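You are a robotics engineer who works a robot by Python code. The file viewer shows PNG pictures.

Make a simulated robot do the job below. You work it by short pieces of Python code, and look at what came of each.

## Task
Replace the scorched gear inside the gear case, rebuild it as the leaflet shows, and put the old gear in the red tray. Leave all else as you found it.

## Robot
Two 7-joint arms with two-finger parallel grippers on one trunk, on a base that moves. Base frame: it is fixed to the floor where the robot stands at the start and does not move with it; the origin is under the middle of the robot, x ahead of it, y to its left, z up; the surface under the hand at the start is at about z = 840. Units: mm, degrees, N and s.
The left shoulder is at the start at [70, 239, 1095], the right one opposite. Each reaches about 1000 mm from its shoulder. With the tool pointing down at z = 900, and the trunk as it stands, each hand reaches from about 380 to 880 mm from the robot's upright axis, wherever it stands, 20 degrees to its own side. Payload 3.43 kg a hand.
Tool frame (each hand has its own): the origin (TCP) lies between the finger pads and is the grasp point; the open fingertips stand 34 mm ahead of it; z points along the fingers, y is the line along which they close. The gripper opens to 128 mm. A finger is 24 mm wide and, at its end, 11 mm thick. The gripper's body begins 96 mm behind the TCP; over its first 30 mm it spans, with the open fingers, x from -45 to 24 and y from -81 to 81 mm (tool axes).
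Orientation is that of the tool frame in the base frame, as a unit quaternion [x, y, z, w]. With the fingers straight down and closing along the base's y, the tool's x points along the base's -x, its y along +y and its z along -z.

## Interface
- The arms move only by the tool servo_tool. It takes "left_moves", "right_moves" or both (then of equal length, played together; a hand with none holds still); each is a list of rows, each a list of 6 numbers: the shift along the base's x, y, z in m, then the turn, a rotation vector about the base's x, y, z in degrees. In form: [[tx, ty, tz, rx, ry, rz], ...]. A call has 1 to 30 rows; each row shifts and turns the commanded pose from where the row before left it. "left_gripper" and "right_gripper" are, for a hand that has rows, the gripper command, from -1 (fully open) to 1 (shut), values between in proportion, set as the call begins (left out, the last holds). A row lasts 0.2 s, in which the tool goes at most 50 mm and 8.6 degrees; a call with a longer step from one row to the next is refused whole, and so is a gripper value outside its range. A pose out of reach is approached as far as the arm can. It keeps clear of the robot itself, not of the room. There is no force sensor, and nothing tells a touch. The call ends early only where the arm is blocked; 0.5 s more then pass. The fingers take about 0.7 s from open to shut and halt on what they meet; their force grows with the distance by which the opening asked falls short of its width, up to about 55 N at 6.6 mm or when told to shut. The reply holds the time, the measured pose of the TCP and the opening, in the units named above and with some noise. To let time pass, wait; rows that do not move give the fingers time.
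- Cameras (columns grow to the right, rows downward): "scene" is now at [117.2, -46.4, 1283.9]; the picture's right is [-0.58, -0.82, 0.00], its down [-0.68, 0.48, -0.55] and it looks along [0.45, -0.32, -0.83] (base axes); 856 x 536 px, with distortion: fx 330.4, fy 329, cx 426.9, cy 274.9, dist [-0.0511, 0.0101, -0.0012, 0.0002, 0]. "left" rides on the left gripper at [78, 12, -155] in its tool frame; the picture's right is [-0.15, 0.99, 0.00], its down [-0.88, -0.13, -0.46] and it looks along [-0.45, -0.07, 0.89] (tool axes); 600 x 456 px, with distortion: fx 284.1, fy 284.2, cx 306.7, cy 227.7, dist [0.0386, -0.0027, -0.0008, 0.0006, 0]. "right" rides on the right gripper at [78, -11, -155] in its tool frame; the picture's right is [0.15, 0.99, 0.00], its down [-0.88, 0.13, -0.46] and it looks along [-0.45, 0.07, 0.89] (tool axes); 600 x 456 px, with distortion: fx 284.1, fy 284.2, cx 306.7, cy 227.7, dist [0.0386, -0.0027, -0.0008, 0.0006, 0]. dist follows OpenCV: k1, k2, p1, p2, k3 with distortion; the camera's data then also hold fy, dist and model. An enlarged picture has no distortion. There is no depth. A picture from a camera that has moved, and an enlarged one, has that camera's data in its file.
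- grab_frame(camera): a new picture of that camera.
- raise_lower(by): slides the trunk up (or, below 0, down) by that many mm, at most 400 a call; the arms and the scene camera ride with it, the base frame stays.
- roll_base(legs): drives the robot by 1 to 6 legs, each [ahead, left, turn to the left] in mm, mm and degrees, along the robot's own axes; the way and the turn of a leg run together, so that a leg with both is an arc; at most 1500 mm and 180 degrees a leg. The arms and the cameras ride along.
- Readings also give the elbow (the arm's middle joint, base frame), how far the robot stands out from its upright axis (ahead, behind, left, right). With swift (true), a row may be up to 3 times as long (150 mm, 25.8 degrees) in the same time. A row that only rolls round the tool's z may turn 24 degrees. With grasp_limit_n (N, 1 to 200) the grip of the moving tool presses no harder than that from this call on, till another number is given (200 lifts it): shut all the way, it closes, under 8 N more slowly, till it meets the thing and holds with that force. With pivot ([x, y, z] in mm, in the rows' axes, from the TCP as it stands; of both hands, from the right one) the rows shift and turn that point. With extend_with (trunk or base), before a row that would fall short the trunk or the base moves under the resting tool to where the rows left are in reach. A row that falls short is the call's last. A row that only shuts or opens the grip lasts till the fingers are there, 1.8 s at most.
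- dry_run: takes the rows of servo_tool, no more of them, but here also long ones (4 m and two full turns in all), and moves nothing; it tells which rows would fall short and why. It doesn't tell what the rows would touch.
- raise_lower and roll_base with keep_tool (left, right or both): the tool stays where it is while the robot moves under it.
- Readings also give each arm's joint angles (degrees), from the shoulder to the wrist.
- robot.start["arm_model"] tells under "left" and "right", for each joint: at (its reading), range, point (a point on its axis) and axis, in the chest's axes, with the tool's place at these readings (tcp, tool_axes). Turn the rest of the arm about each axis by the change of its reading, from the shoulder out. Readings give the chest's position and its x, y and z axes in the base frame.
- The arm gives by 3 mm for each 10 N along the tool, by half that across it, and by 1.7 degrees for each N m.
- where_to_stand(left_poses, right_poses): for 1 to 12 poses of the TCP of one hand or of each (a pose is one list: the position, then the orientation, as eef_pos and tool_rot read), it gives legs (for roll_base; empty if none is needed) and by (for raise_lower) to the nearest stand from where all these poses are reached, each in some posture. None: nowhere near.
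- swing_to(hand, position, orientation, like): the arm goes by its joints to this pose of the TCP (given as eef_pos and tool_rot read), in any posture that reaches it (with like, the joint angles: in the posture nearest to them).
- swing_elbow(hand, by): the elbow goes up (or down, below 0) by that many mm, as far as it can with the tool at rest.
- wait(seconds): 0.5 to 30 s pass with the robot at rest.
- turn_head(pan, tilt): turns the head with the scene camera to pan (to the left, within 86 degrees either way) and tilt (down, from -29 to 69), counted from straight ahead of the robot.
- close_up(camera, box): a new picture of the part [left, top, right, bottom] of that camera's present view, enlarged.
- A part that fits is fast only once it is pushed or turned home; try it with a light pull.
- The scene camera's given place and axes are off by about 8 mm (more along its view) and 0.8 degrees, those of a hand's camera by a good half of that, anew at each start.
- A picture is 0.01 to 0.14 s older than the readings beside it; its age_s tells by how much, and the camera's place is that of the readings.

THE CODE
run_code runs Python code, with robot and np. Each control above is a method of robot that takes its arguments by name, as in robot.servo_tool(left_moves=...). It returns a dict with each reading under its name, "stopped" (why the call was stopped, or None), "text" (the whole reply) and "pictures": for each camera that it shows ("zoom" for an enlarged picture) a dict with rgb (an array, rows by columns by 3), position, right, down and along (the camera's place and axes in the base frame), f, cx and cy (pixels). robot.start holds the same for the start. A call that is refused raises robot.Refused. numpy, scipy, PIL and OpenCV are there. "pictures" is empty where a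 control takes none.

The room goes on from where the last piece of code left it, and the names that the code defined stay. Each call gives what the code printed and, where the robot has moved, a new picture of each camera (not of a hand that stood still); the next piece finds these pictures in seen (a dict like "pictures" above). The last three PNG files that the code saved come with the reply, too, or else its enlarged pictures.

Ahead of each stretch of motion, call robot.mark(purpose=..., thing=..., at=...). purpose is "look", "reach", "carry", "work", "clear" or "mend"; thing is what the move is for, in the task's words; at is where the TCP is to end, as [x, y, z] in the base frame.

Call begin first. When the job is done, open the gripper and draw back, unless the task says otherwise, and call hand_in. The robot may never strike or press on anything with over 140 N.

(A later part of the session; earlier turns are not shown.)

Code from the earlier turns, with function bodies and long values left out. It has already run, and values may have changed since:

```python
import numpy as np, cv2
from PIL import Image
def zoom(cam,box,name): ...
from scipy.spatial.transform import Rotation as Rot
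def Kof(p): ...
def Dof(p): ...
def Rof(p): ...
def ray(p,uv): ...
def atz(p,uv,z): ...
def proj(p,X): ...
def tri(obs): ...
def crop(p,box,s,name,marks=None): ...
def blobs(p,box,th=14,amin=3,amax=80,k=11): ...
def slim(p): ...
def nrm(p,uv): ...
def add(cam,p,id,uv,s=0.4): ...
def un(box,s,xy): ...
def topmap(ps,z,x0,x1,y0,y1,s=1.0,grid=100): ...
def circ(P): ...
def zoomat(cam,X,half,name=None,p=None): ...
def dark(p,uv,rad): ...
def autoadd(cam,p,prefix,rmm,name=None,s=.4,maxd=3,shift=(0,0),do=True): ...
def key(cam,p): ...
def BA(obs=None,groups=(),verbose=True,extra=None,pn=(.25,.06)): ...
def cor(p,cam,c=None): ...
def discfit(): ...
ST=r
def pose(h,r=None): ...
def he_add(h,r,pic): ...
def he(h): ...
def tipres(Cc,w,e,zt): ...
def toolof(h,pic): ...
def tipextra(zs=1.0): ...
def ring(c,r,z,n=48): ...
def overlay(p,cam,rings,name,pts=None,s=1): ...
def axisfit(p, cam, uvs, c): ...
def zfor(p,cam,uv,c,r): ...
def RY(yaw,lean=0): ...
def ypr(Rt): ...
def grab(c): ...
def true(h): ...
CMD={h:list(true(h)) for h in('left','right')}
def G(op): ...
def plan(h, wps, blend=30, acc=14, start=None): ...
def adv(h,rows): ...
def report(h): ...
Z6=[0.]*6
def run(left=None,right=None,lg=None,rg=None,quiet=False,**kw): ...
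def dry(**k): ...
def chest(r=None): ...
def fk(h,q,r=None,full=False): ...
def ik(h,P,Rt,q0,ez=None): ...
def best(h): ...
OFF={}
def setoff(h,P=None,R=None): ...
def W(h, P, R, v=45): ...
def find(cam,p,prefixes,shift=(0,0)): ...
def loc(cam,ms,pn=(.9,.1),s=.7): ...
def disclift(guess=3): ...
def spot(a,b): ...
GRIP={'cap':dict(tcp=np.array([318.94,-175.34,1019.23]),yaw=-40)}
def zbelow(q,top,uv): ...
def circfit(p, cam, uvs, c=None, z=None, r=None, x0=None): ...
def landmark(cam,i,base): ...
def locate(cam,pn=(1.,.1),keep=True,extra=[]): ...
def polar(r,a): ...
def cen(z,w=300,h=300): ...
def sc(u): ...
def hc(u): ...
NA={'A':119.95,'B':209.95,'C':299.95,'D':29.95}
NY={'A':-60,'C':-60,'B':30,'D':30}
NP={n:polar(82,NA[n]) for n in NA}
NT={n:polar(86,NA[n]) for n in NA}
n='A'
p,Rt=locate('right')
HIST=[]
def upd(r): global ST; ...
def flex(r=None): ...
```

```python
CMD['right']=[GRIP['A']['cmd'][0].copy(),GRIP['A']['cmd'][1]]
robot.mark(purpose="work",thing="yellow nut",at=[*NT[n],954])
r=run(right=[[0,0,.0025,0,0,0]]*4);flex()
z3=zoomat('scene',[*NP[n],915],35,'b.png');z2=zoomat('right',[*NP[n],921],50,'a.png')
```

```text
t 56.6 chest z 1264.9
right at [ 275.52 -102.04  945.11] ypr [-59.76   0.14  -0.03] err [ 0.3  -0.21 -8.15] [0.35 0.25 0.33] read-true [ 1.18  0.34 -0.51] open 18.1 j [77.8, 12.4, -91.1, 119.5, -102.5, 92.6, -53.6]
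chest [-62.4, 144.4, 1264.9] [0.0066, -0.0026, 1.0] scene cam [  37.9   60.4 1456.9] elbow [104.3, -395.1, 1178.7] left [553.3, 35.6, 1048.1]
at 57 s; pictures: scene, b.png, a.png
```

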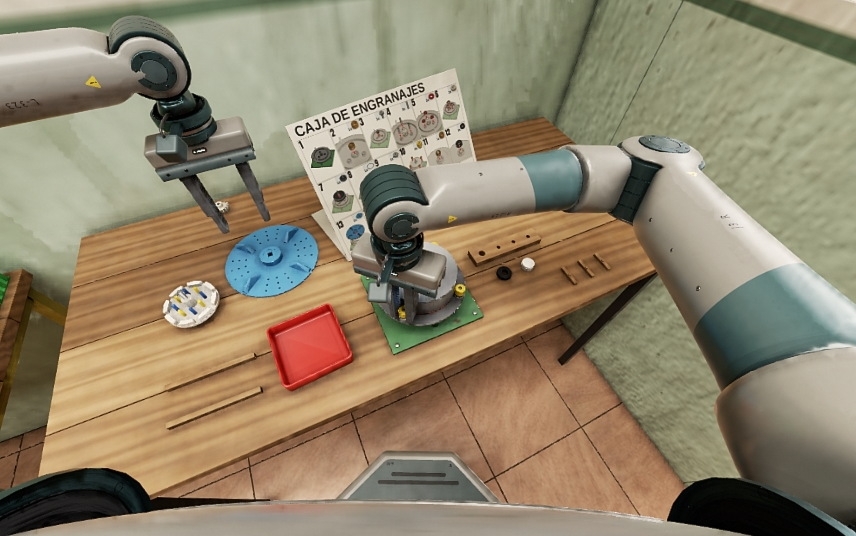

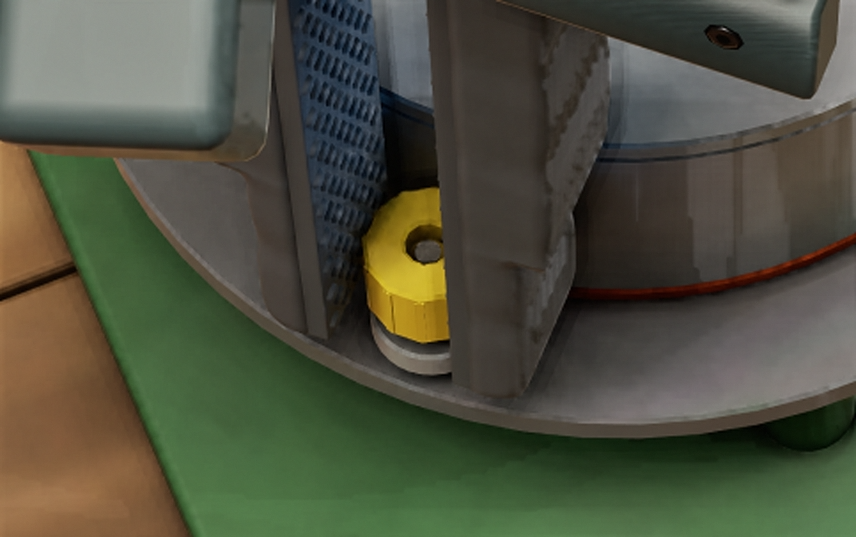

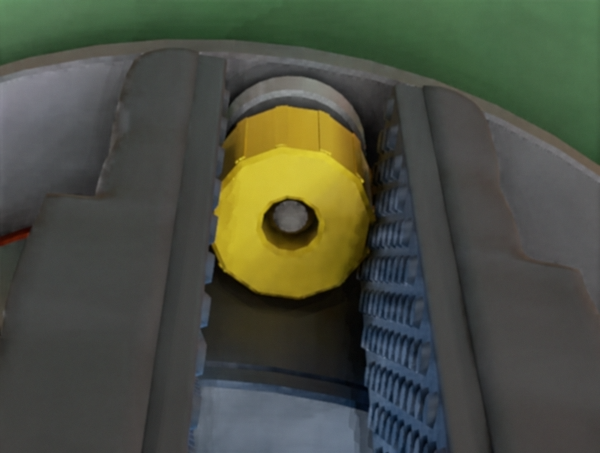

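```python
r=run(right=[Z6]);flex();print(r['text'])
```

```text
t 56.8 chest z 1265.1
right at [ 275.6  -102.06  945.23] ypr [-59.76   0.2   -0.  ] err [ 0.38 -0.23 -8.03] [0.42 0.26 0.33] read-true [ 1.1   0.26 -0.53] open 18.1 j [77.8, 12.5, -91.1, 119.5, -102.5, 92.6, -53.7]
chest [-62.3, 144.3, 1265.1] [0.0067, -0.0026, 1.0] scene cam [  38.    60.3 1457.1] elbow [106.2, -395.1, 1175.0] left [553.1, 35.7, 1048.4]
time: 56.8
left_eef_pos: [553.1, 35.7, 1048.4]
left_tool_rot: [0.131, 0.991, 0.002, -0.001]
left_opening: 60.3
left_joint angles: [99.4, 56.7, -98.5, 114.2, -85.9, 87.3, -97.6]
left_elbow: [555.7, 375.2, 1304.2]
right_eef_pos: [276.7, -101.8, 944.7]
right_tool_rot: [0.498, 0.867, 0.001, -0.001]
right_opening: 18.1
right_joint angles: [77.8, 12.5, -91.1, 119.5, -102.5, 92.6, -53.7]
right_elbow: [106.2, -395.1, 1175.0]
right joints allow a turn about the tool's z of: [230.0, -120.0]
trunk travel left (down, up): [-745.0, 195.0]
robot x, y, heading: [-69.1, 146.6, -40.4]
stands out: [602.0, 299.0, 659.0, 364.0]
chest position: [-62.3, 144.3, 1265.1]
chest axes: [[0.7619, -0.6476, -0.0068], [0.6476, 0.762, -0.0023], [0.0067, -0.0026, 1.0]]
head pan, tilt: [0.1, 53.9]
at 57 s; pictures: scene
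```

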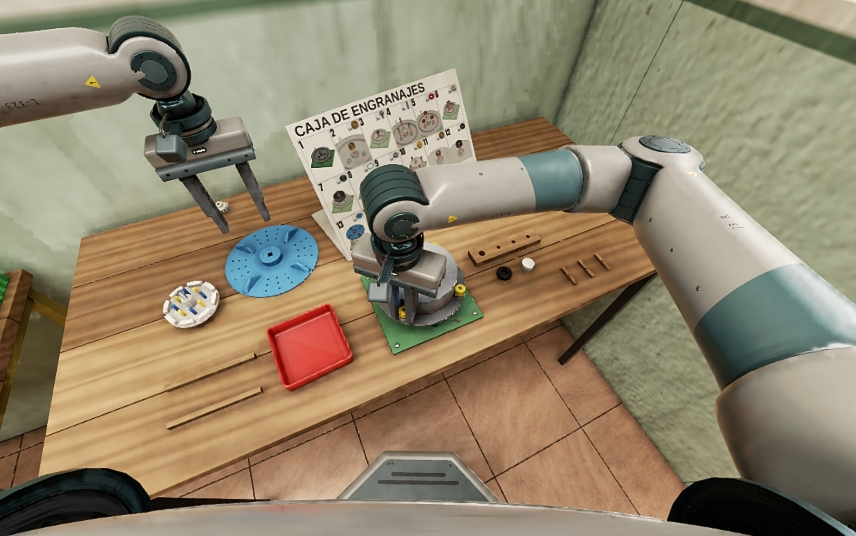

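```python
CMD['right']=[GRIP['A']['cmd'][0].copy(),GRIP['A']['cmd'][1]]
def turnrows(h,piv,ang,n,dz=0):
    # piv: pivot relative to the TCP (xy)
    rows=[];e=-np.array([piv[0],piv[1],0.]);R1=Rot.from_euler('z',ang/n,degrees=True)
    for i in range(n):
        e2=R1.apply(e);d=(e2-e)/1000;rows.append([float(d[0]),float(d[1]),dz/n/1000,0,0,ang/n]);e=e2
    return rows
robot.mark(purpose="work",thing="yellow nut",at=[*NT[n],947])
r=run(right=turnrows('right',NP['A']-np.array([276.55,-101.24]),12,3,3));flex()
z3=zoomat('scene',[*NP[n],915],35,'b.png');z2=zoomat('right',[*NP[n],921],50,'a.png')
```

```text
t 57.8 chest z 1265.2
right at [ 276.49 -102.09  949.57] ypr [-48.25   0.1    0.05] err [1.96 0.18 3.31] [ 0.31  0.23 -0.17] read-true [-0.39 -0.21 -1.87] open 18.0 j [78.8, 12.6, -91.5, 119.9, -101.8, 91.9, -64.9]
chest [-62.3, 144.5, 1265.2] [0.0067, -0.0025, 1.0] scene cam [  38.    60.5 1457.3] elbow [107.2, -396.5, 1184.7] left [553.2, 35.8, 1048.1]
at 58 s; pictures: scene, right, b.png, a.png
```

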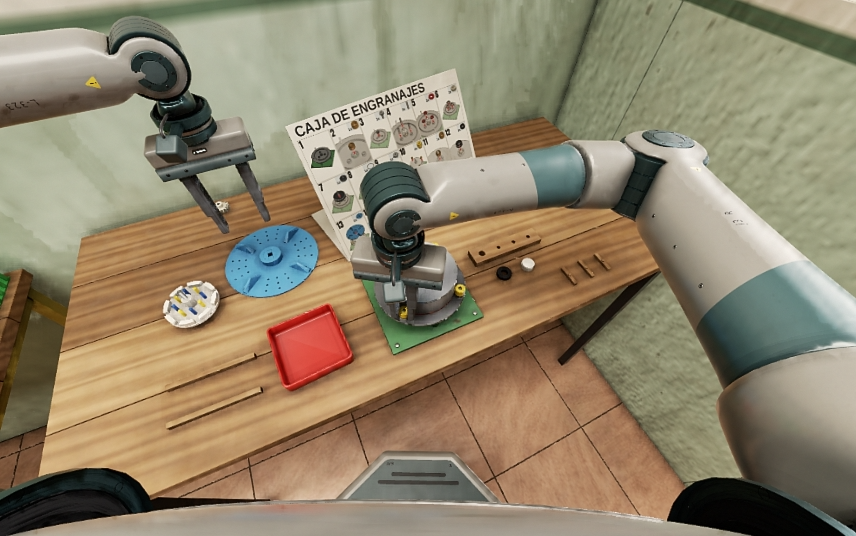

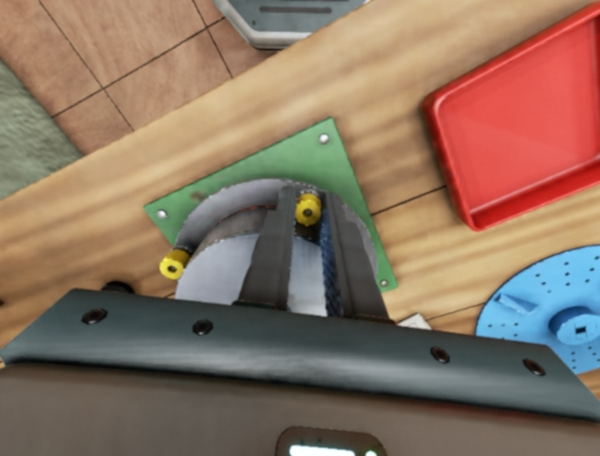

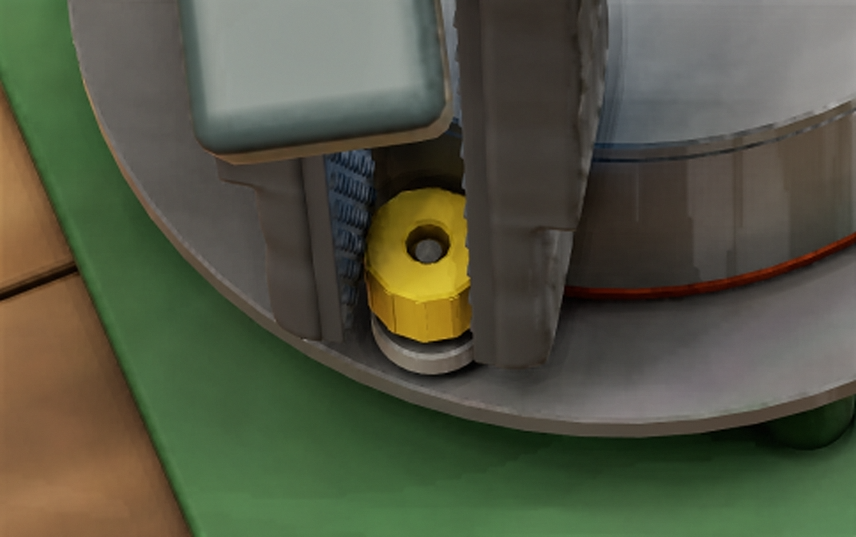

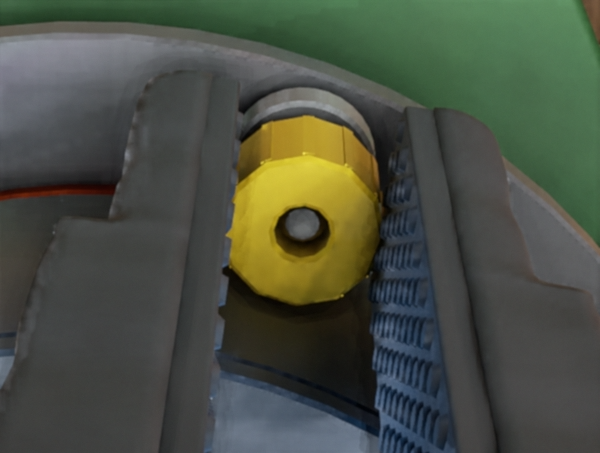

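```python
print(CMD['right'][0],ypr(CMD['right'][1]))
robot.mark(purpose="mend",thing="yellow nut",at=[*NT[n],950])
r=run(right=[[0,0,-.008,0,0,0],Z6],rg=26);flex()
p,Rt=locate('right')
z3=zoomat('scene',[*NP[n],915],35,'b.png');z2=zoomat('right',[*NP[n],921],50,'a.png')
```

```text
[ 274.53 -102.27  946.26] [-48.09  -0.29   0.01]
t 58.9 chest z 1265.0
right at [ 274.13 -101.93  953.52] ypr [-48.02  -0.22   0.13] err [-0.39  0.33 15.26] [ 0.13 -0.04  0.07] read-true [ 0.57 -0.97  1.18] open 26.0 j [79.2, 12.4, -91.2, 119.7, -101.5, 92.2, -65.1]
chest [-65.6, 145.5, 1265.0] [0.0037, -0.0014, 1.0] scene cam [  33.8   61.9 1457.9] elbow [105.7, -396.8, 1186.5] left [551.7, 36.3, 1048.6]
right [('boltA', [-1.0, -1.4]), ('boltB', [-0.8, -1.3])]
loc right 2 [ 0.78  1.11 -0.13 -0.04  0.02  0.02] med res 0.24
  tool [ 275.47 -101.95  954.21] [-48.02  -0.26   0.16] off [ 0.94  0.32 15.95] [ 0.12 -0.09  0.06]
at 59 s; pictures: scene, right, b.png, a.png
```

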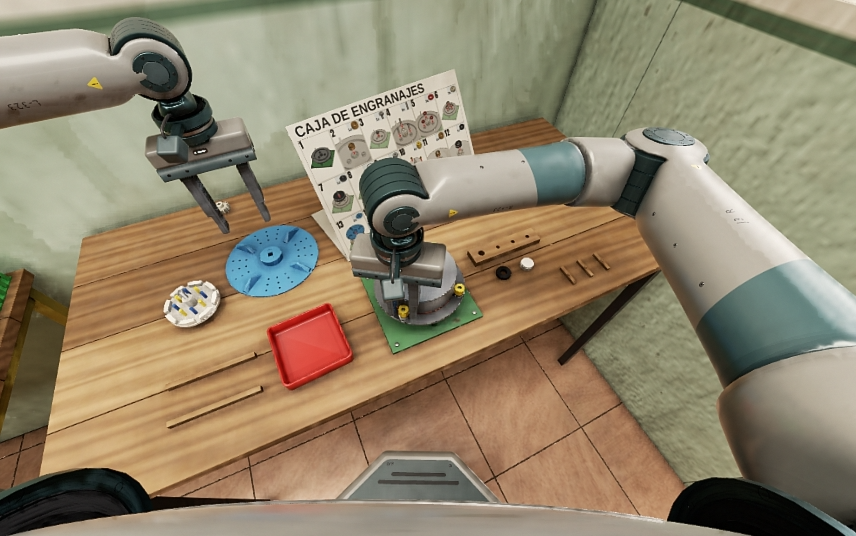

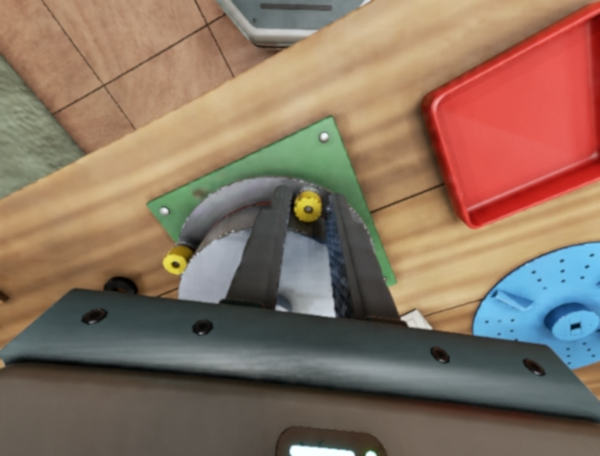

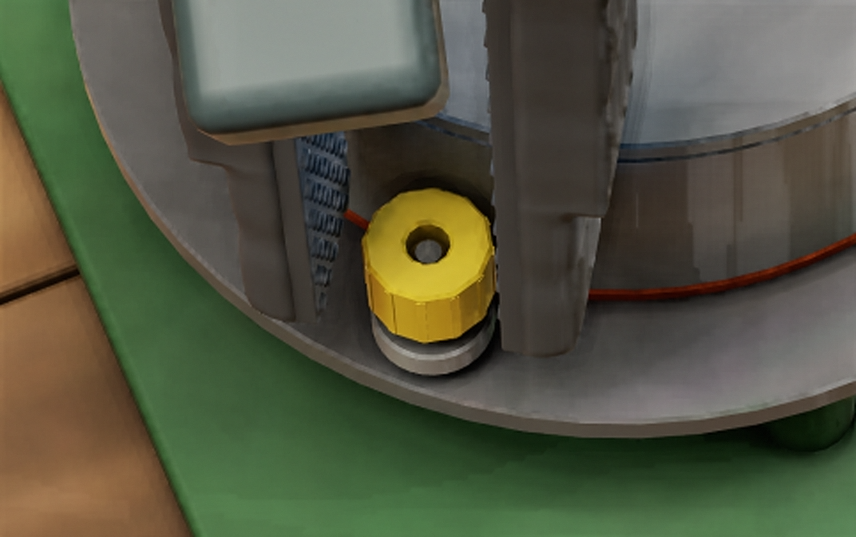

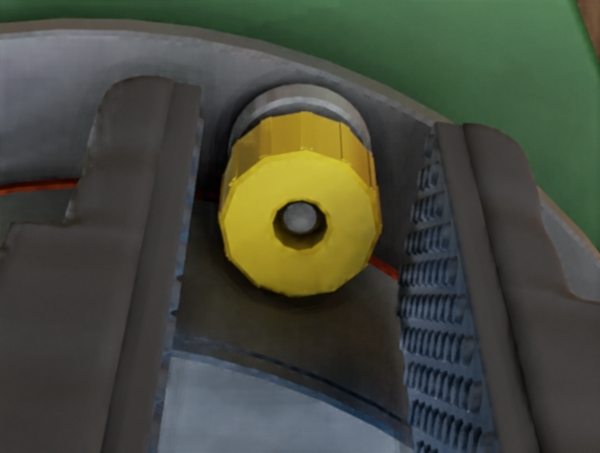

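```python
CMD['right'][0]=CMD['right'][0]+[0,0,16]
OFF['right']=(np.array([1.1,.5,.5]),Rot.from_rotvec([0.05,0.05,.1],degrees=True))
def nutpose(n,d,off=7,z=942):
    psi=NY[n]+d;a=np.radians(NA[n]+d);return [*(NP[n]+off*np.array([np.cos(a),np.sin(a)])),z],RY(psi)
def arc(n,d0,d1,off=7,z0=942,z1=None,step=8):
    z1=z0 if z1 is None else z1;k=max(1,int(np.ceil(abs(d1-d0)/step)));rows=[];p0,r0=CMD['right']
    for i in range(1,k+1):
        p,r_,_=W('right',*nutpose(n,d0+(d1-d0)*i/k,off,z0+(z1-z0)*i/k));rows.append([float(x) for x in[*((p-p0)/1000),*(r_*r0.inv()).as_rotvec(degrees=True)]]);p0,r0=p,r_
    return rows
robot.mark(purpose="reach",thing="yellow nut",at=nutpose('A',-18)[0])
r=run(right=arc('A',12,-18,z0=954,z1=942),rg=24)
z2=zoomat('right',[*NP[n],921],50,'c.png')
robot.mark(purpose="work",thing="yellow nut",at=nutpose('A',18)[0])
r=run(right=[Z6],rg=0)
za=zoomat('right',[*NP[n],921],50,'a.png')
r=run(right=arc('A',-18,18,step=6));flex()
z3=zoomat('scene',[*NP[n],915],35,'b.png');z2=zoomat('right',[*NP[n],921],50,'c.png')
```

```text
t 60.2 chest z 1265.0
right at [277.3  -98.92 941.67] ypr [-78.26  -0.19   0.04] err [ 1.55 -0.53  0.17] [-0.13 -0.03 -0.16] read-true [-0.8   0.92 -0.37] open 23.8 j [76.1, 11.9, -90.1, 118.8, -103.7, 94.1, -35.7]
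t 60.8 chest z 1265.0
right at [277.35 -98.84 941.69] ypr [-78.25  -0.2    0.06] err [ 1.6  -0.44  0.19] [-0.13 -0.05 -0.15] read-true [-0.85  0.94 -0.39] open 17.2 j [76.1, 11.9, -90.1, 118.8, -103.8, 94.1, -35.6]
t 62.5 chest z 1266.0
right at [ 273.28 -101.01  942.07] ypr [-42.12  -0.25   0.13] err [ 1.28 -0.46  0.57] [-0.02 -0.22 -0.02] read-true [-0.38  0.61 -0.97] open 17.1 j [78.6, 12.4, -92.8, 119.8, -102.9, 91.0, -70.7]
chest [-65.3, 145.3, 1266.0] [0.0044, -0.0016, 1.0] scene cam [  34.8   61.7 1457.7] elbow [106.6, -394.7, 1179.4] left [552.9, 35.8, 1048.9]
at 62 s; pictures: scene, right, a.png, b.png, c.png
```

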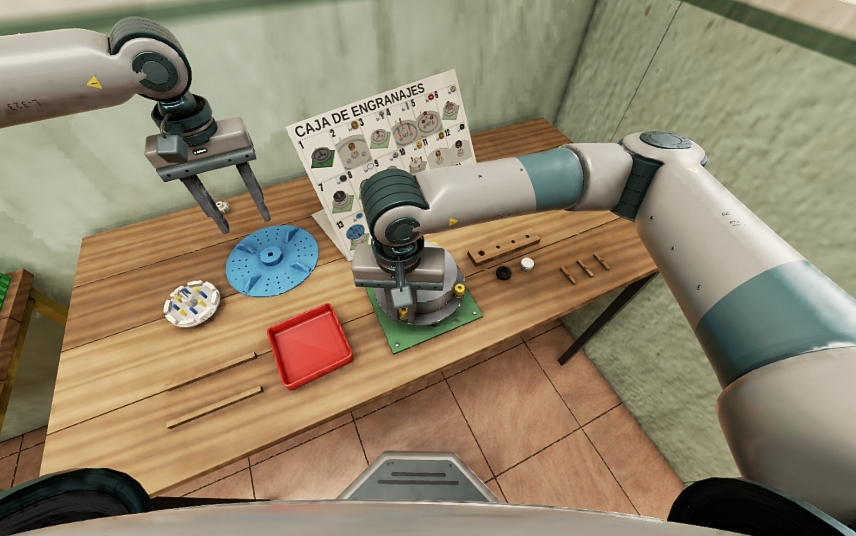

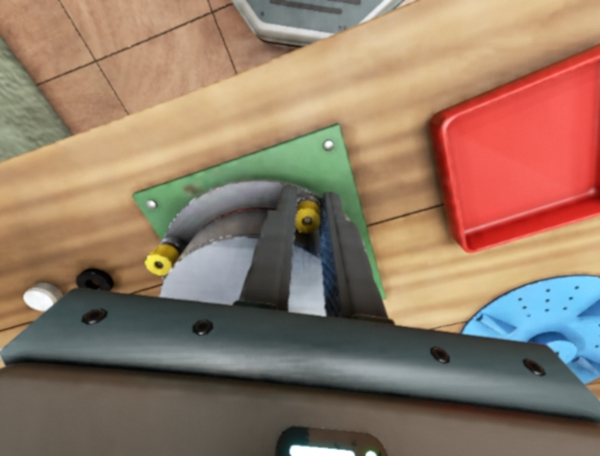

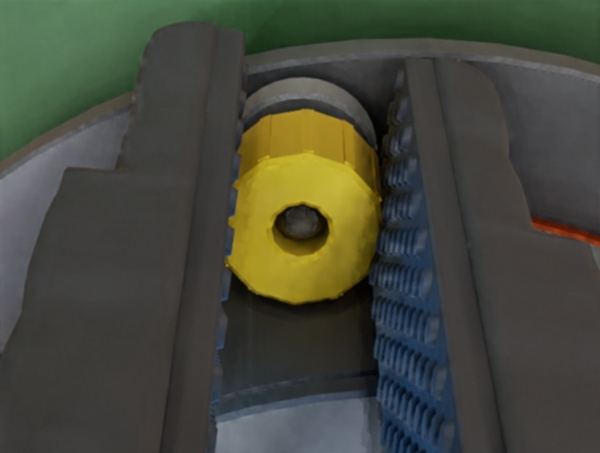

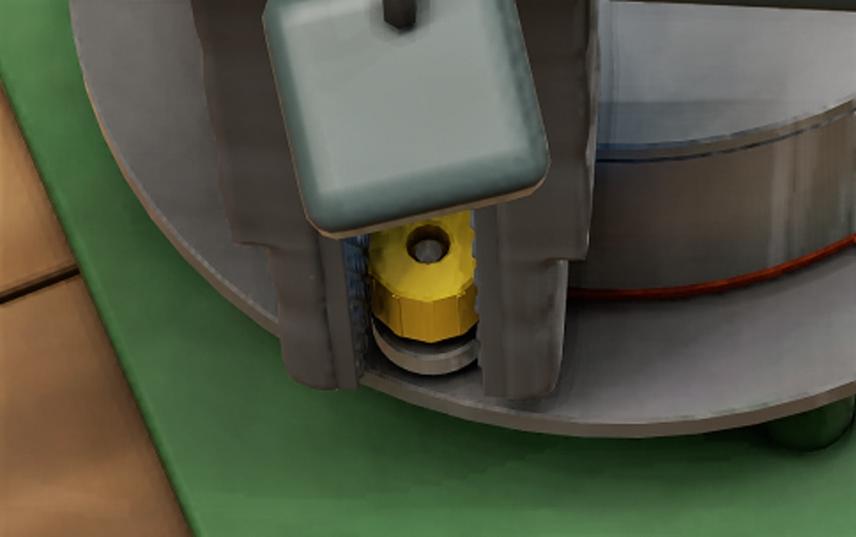

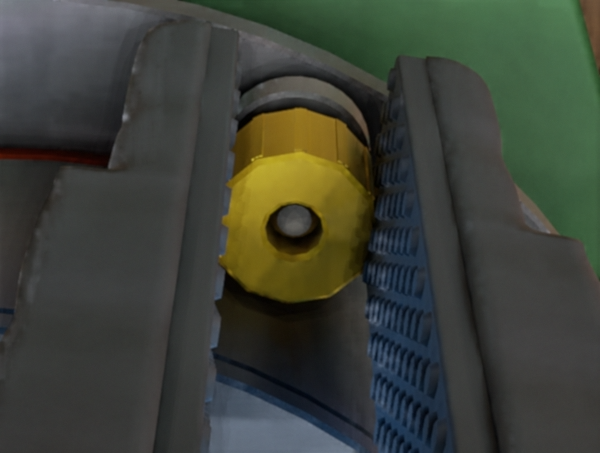

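```python
robot.mark(purpose="work",thing="yellow nut",at=nutpose('A',18,z=945)[0])
r=run(right=[[0,0,.0015,0,0,0]]*2);flex()
z3=zoomat('scene',[*NP[n],915],35,'b.png');z2=zoomat('right',[*NP[n],921],50,'c.png')
```

```text
t 63.0 chest z 1265.8
right at [ 273.25 -101.08  942.06] ypr [-41.96  -0.25   0.1 ] err [ 1.25 -0.53 -2.44] [-0.04 -0.21  0.14] read-true [-0.35  0.68 -1.06] open 17.1 j [78.7, 12.5, -92.8, 119.9, -102.8, 91.0, -70.9]
chest [-65.0, 145.6, 1265.8] [0.0047, -0.0014, 1.0] scene cam [  35.3   62.1 1457.6] elbow [103.8, -396.6, 1179.1] left [553.2, 36.1, 1048.9]
at 63 s; pictures: scene, b.png, c.png
```

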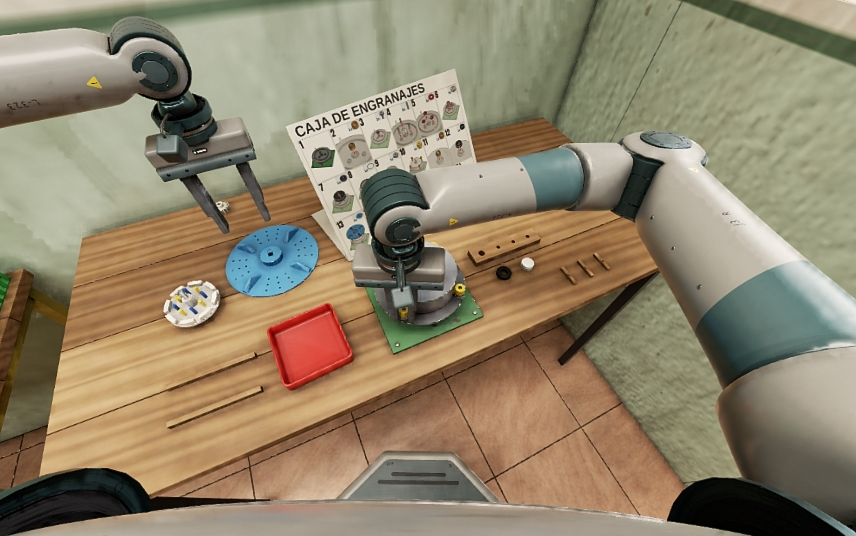

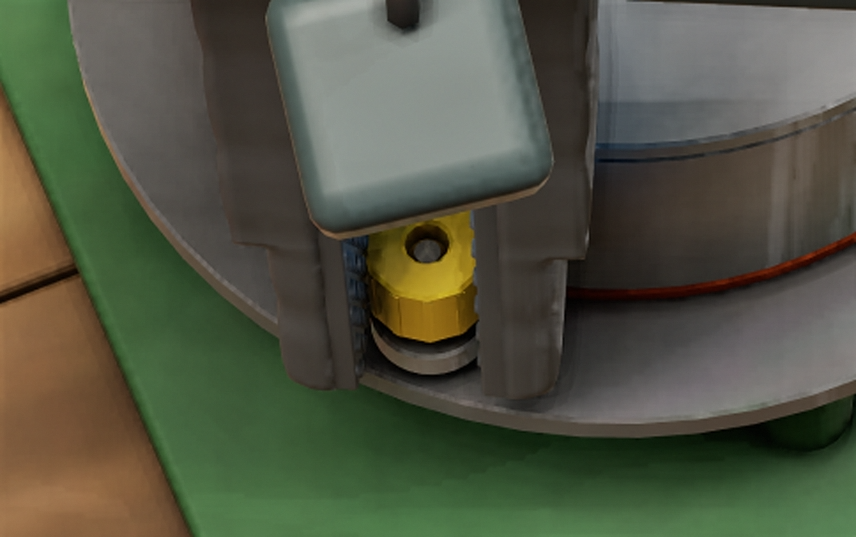

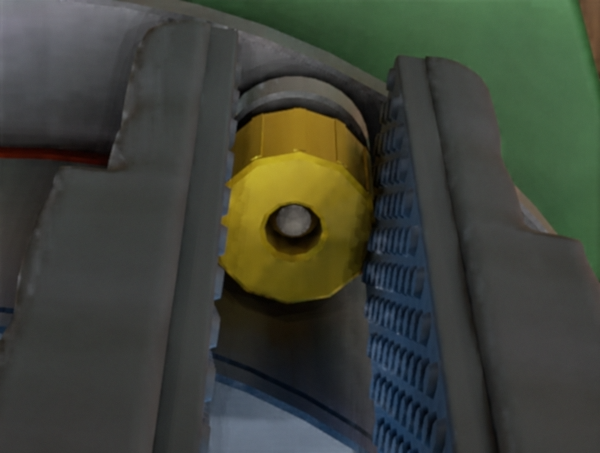

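```python
def zest(h='right'):
    return (true(h)[0][2]+ST[h+'_eef_pos'][2])/2
def crops(ims,name,w=240,h=260,cols=5):
    ims=[cen(z,w,h) for z in ims]
    while len(ims)%cols and len(ims)>cols: ims.append(np.zeros_like(ims[0]))
    Image.fromarray(np.vstack([np.hstack(ims[i:i+cols]) for i in range(0,len(ims),cols)])).save(name)
TURN={'A':36}
SI=[];HI=[]
def stroke(n,dcur,zcur,z,d0=-24,d1=26,off=8.5,lift=4):
    run(right=arc(n,dcur,d0,off,zcur,z,step=8.4),rg=23,quiet=True)
    SI.append(zoomat('scene',[*NP[n],915],35));z0=zest()
    run(right=[Z6]+arc(n,d0,d1,off,z,z+lift,step=8.4),rg=0,quiet=True)
    HI.append(zoomat('right',[*NP[n],921],50));z1=zest();TURN[n]+=d1-d0
    print(n,TURN[n],'rise %.1f'%(z1-z0),'open',ST['right_opening'],'yaw err %.1f'%(true('right')[1]*CMD['right'][1].inv()).as_rotvec(degrees=True)[2],'t',ST['time'],ST['stopped'])
    return z1-z0
robot.mark(purpose="work",thing="yellow nut",at=nutpose('A',26,8.5,946)[0])
dc,zc_=18,945
for k in range(4):
    rise=stroke('A',dc,zc_,942);dc,zc_=26,946
    if rise>2.4 or ST['right_opening']<14: break
crops(SI,'a.png');crops(HI,'b.png',300,340,4)
```

```text
A 86 rise 0.7 open 17.2 yaw err 0.1 t 66.9 None
A 136 rise -0.2 open 16.8 yaw err 0.2 t 70.8 None
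A 186 rise -0.1 open 17.2 yaw err 0.0 t 74.7 None
A 236 rise 0.1 open 17.1 yaw err 0.1 t 78.6 None
at 79 s; pictures: scene, right, a.png, b.png
```

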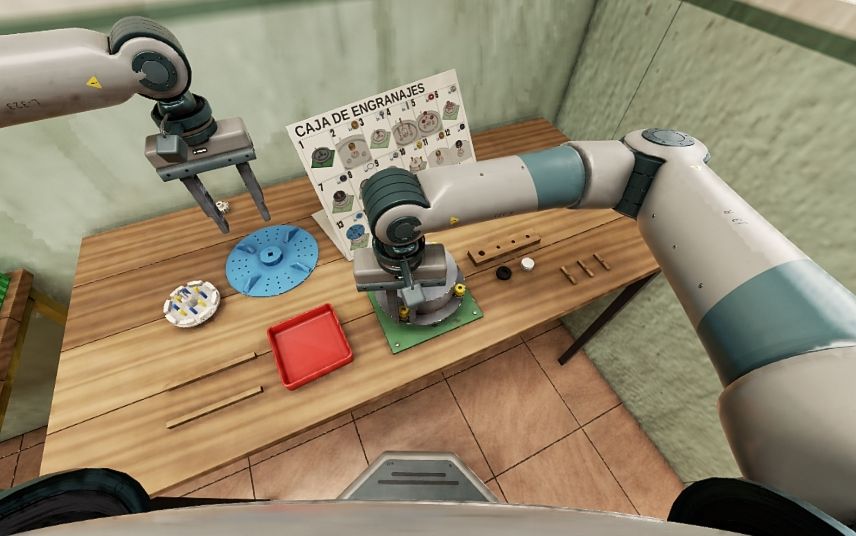

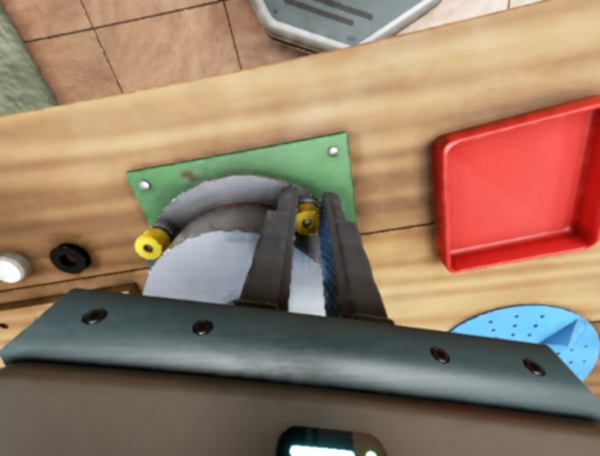

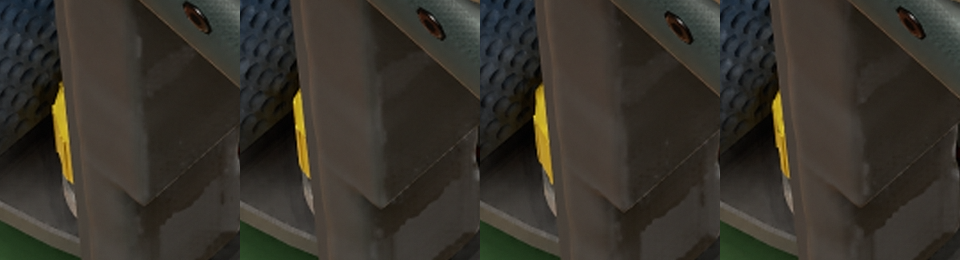

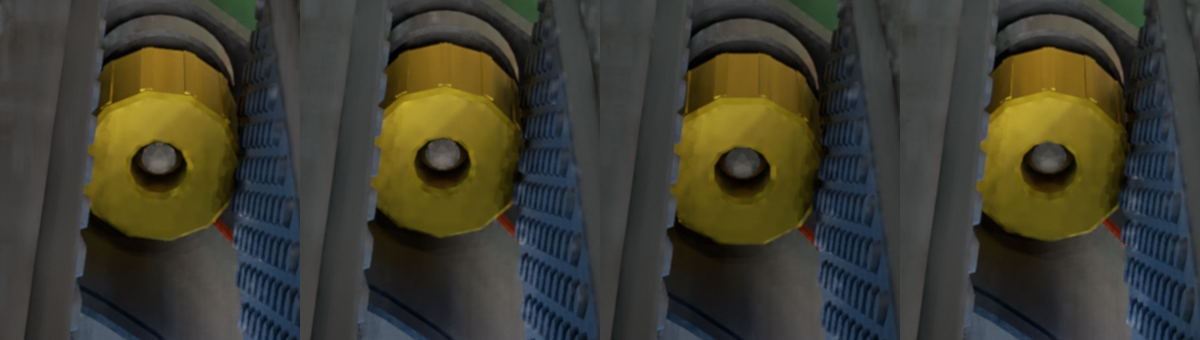

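```python
p,Rt=locate('right');locate('scene')
z3=zoomat('scene',[*NP[n],915],35);z2=zoomat('right',[*NP[n],921],50)
overlay(z3,'scene',[ring(NP[n],9.5,921),ring(NP[n],9.5,908.7),ring(NP[n],3.3,921)],'a.png');overlay(z2,'right',[ring(NP[n],9.5,921),ring(NP[n],3.3,921),ring(NP[n],2.1,918.5)],'b.png',s=2)
Image.fromarray(np.hstack([cv2.resize(cen(z,160,160),None,fx=4,fy=4,interpolation=cv2.INTER_CUBIC) for z in(za,z2)])).save('c.png')
```

```text
right [('boltA', [-0.3, -0.6]), ('boltB', [-0.5, -0.5])]
loc right 2 [ 0.23  0.39  0.33 -0.02  0.01  0.01] med res 0.09
  tool [271.38 -99.92 942.73] [-33.96   0.21   0.15] off [ 1.23  0.56 -2.77] [0.29 0.14 0.14]
scene [('boltA', [-0.1, -0.7]), ('boltB', [-0.2, -0.7]), ('hole0', [-0.6, -0.5]), ('hole1', [-0.6, -0.4]), ('hole2', [-0.6, -0.5]), ('hole3', [-0.5, -0.4])]
loc scene 6 [ 0.08  0.15 -0.08 -0.03  0.02  0.  ] med res 0.22
at 79 s; pictures: a.png, b.png, c.png
```

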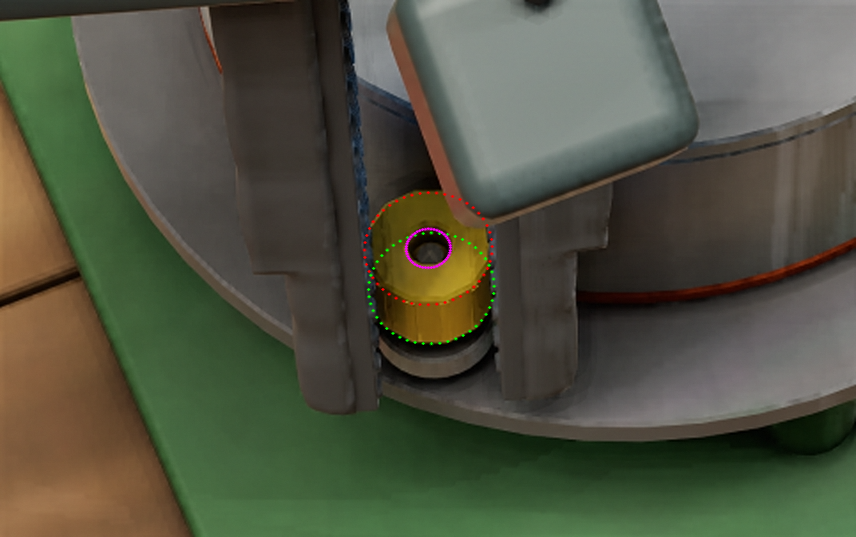

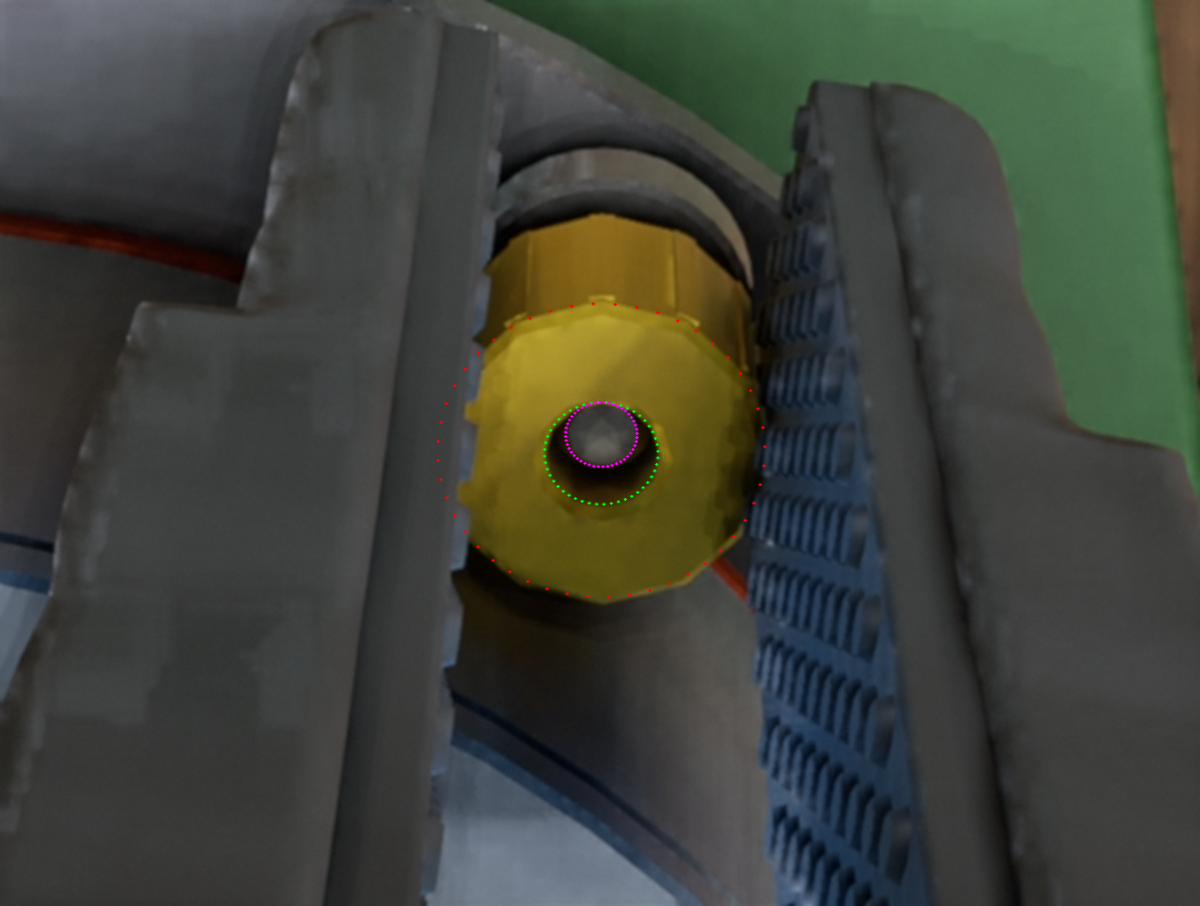

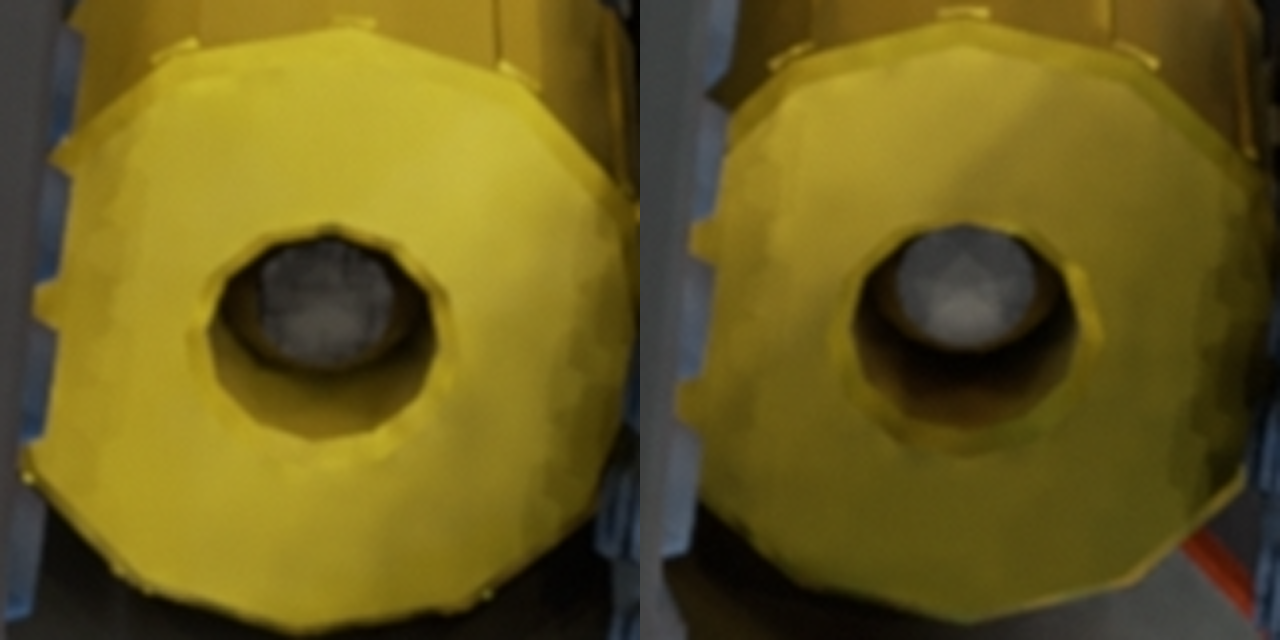

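```python
robot.mark(purpose="work",thing="yellow nut",at=nutpose('A',26,8.5,946)[0])
for k in range(4):
    rise=stroke('A',26,946,942)
    if rise>2.4 or ST['right_opening']<14: break
crops(HI[4:],'b.png',300,340,4)
z3=zoomat('scene',[*NP[n],915],35,'a.png')
```

```text
A 286 rise 0.3 open 17.2 yaw err 0.1 t 82.7 None
A 336 rise 1.7 open 17.2 yaw err -0.2 t 86.4 None
A 386 rise 0.5 open 17.0 yaw err 0.3 t 90.4 None
A 436 rise 0.9 open 17.2 yaw err 0.2 t 94.3 None
at 94 s; pictures: scene, b.png, a.png
```

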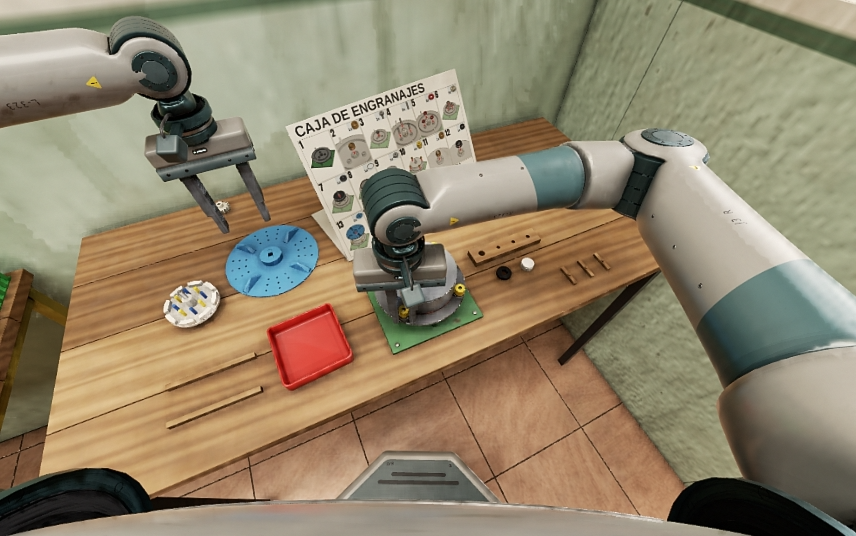

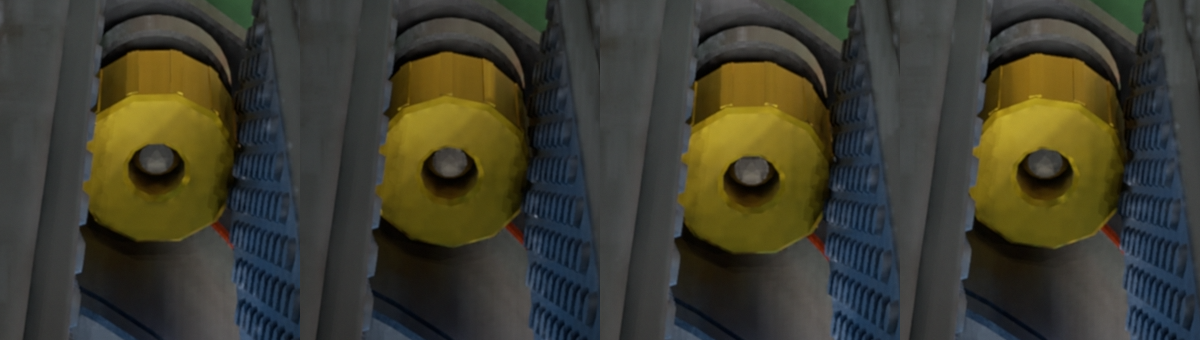

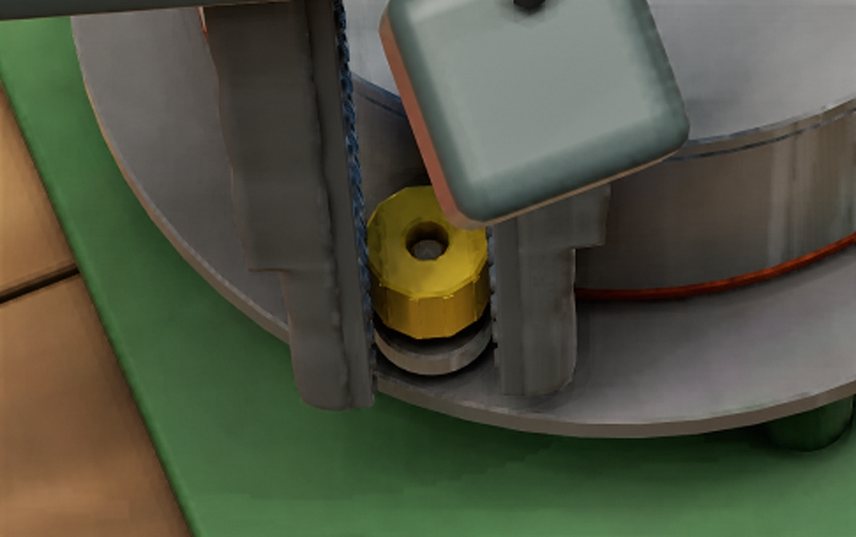

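```python
def rackpose(n,off,s,z):
    a=np.radians(NA[n]);return [*(NP[n]+off*np.array([np.cos(a),np.sin(a)])+s*np.array([-np.sin(a),np.cos(a)])),z],RY(NY[n])
def rows_to(h,poses):
    rows=[];p0,r0=CMD[h]
    for P,R in poses:
        p,r_,_=W(h,P,R);rows.append([float(x) for x in[*((p-p0)/1000),*(r_*r0.inv()).as_rotvec(degrees=True)]]);p0,r0=p,r_
    return rows
def loops(n,k,sg=1,z=943,press=2.,S=9.5):
    on=21.1-press;fr=24.5;ps=[]
    for i in range(k):
        ps+=[rackpose(n,on,-S*sg,z),rackpose(n,on,0,z),rackpose(n,on,S*sg,z),rackpose(n,fr,(S+.5)*sg,z),rackpose(n,fr,-3*sg,z),rackpose(n,fr-.5,-(S+.5)*sg,z)]
    return rows_to('right',ps)
robot.mark(purpose="work",thing="yellow nut",at=rackpose('A',24.5,-10,943)[0])
r=run(right=rows_to('right',[nutpose('A',19,9,944),nutpose('A',12,14,943),nutpose('A',5,22,943),rackpose('A',26,0,943)]),rg=24,quiet=True)
zb_=zoomat('scene',[*NP[n],915],35);hb=zoomat('right',[*NP[n],921],50)
r=run(right=rows_to('right',[rackpose('A',25,-5,943),rackpose('A',24.5,-10,943)]),rg=0)
r=run(right=loops('A',3))
z3=zoomat('scene',[*NP[n],915],35,'a.png');z2=zoomat('right',[*NP[n],921],50)
Image.fromarray(np.hstack([hb['rgb'],z2['rgb']])).save('b.png')
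```

```text
t 96.5 chest z 1265.6
right at [274.6  -78.07 943.12] ypr [-59.94   0.16  -0.28] err [0.97 0.95 0.62] [0.05 0.38 0.16] read-true [ 0.   -0.93 -0.82] open 0.0 j [77.1, 9.6, -91.4, 119.1, -102.8, 93.2, -51.0]
t 100.6 chest z 1265.6
right at [275.92 -79.3  944.01] ypr [-60.06  -0.11  -0.2 ] err [2.05 0.15 1.51] [-0.14  0.17  0.04] read-true [-0.72 -0.2  -0.51] open 0.0 j [77.2, 9.4, -91.4, 119.0, -103.0, 93.4, -50.9]
at 101 s; pictures: scene, right, a.png, b.png
```

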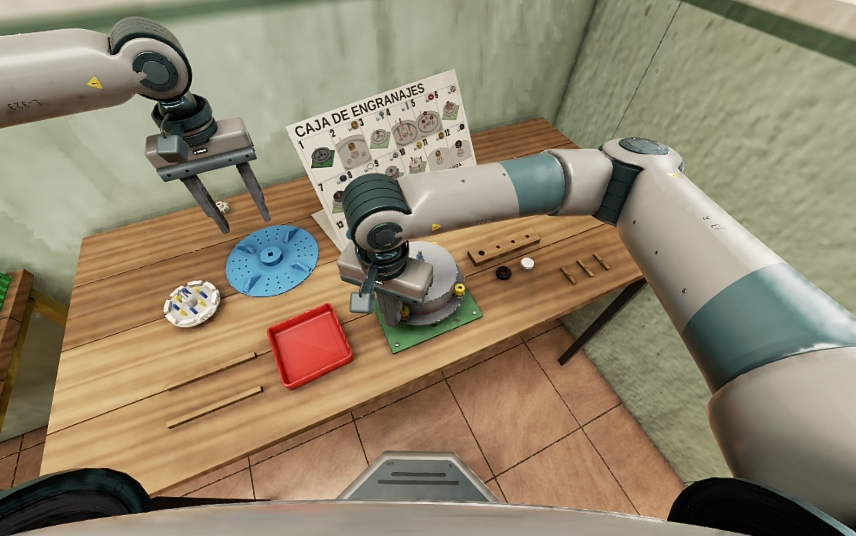

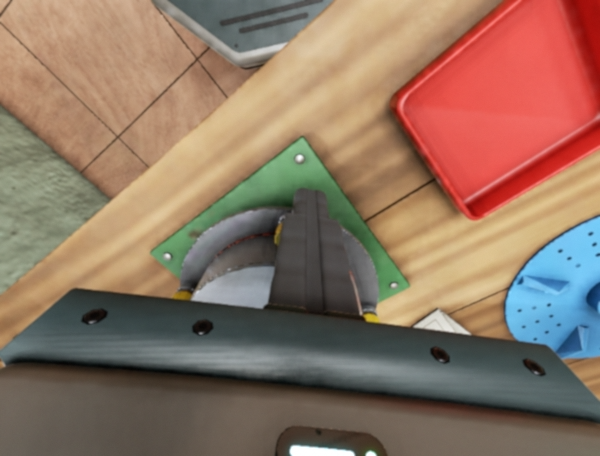

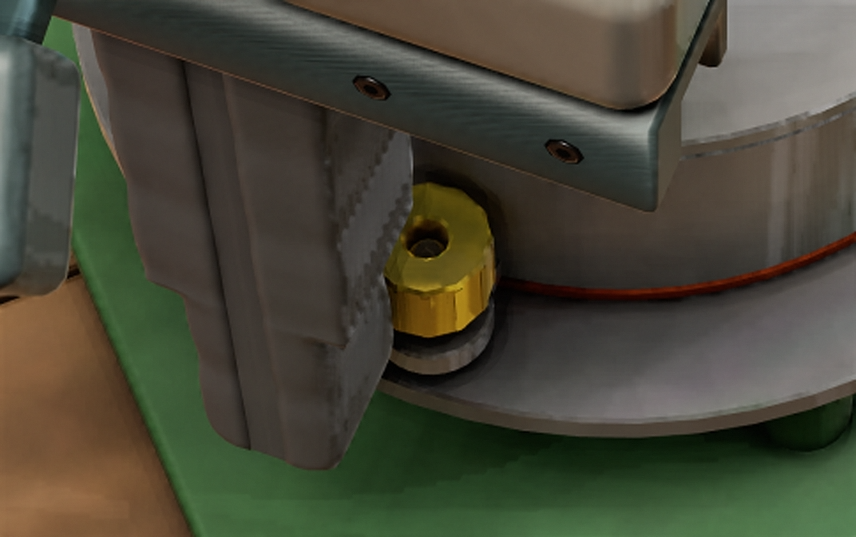

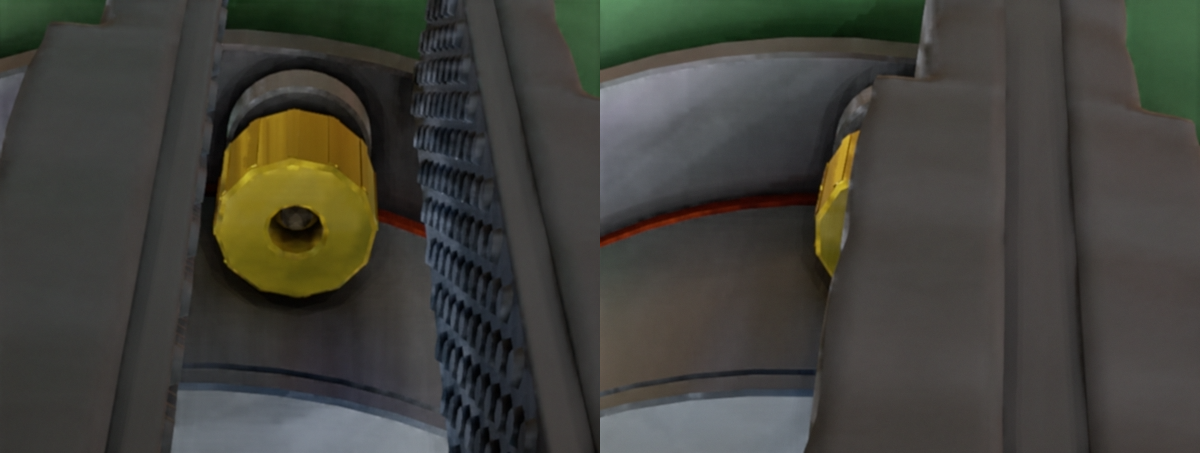

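```python
def big(z,w=170,h=230,s=4): return cv2.resize(cen(z,w,h),None,fx=s,fy=s,interpolation=cv2.INTER_CUBIC)
Image.fromarray(np.hstack([big(zb_),big(z3)])).save('a.png')
def nutgap(z):
    a=z['rgb'].astype(float);cols=slice(415,450);y=np.clip((np.minimum(a[...,0],a[...,1])-a[...,2])/(a[...,0]+15),0,None)[:,cols].mean(1);g=a[:,cols].mean((1,2))
    i=300+np.argmax(y[300:]<.4);e1=i-1+(y[i-1]-.4)/(y[i-1]-y[i])
    d=np.diff(g);j=360+np.argmin(d[360:385]);w=np.clip(-d[j-2:j+3],0,None);e2=(np.arange(j-2,j+3)*w).sum()/w.sum()+.5
    return e1,e2,e2-e1
print(nutgap(zb_),nutgap(z3))
q=cor(z3,'scene');print(proj(q,[[*NP['A'],909],[*NP['A'],910]]))
```

```text
(np.float64(216.89112093678827), np.float64(366.1531791907514), np.float64(149.26205825396315)) (np.float64(334.5988386530172), np.float64(373.32419211384524), np.float64(38.725353460828046))
[[429.82 286.13]
 [429.57 282.97]]
at 101 s; pictures: a.png
```

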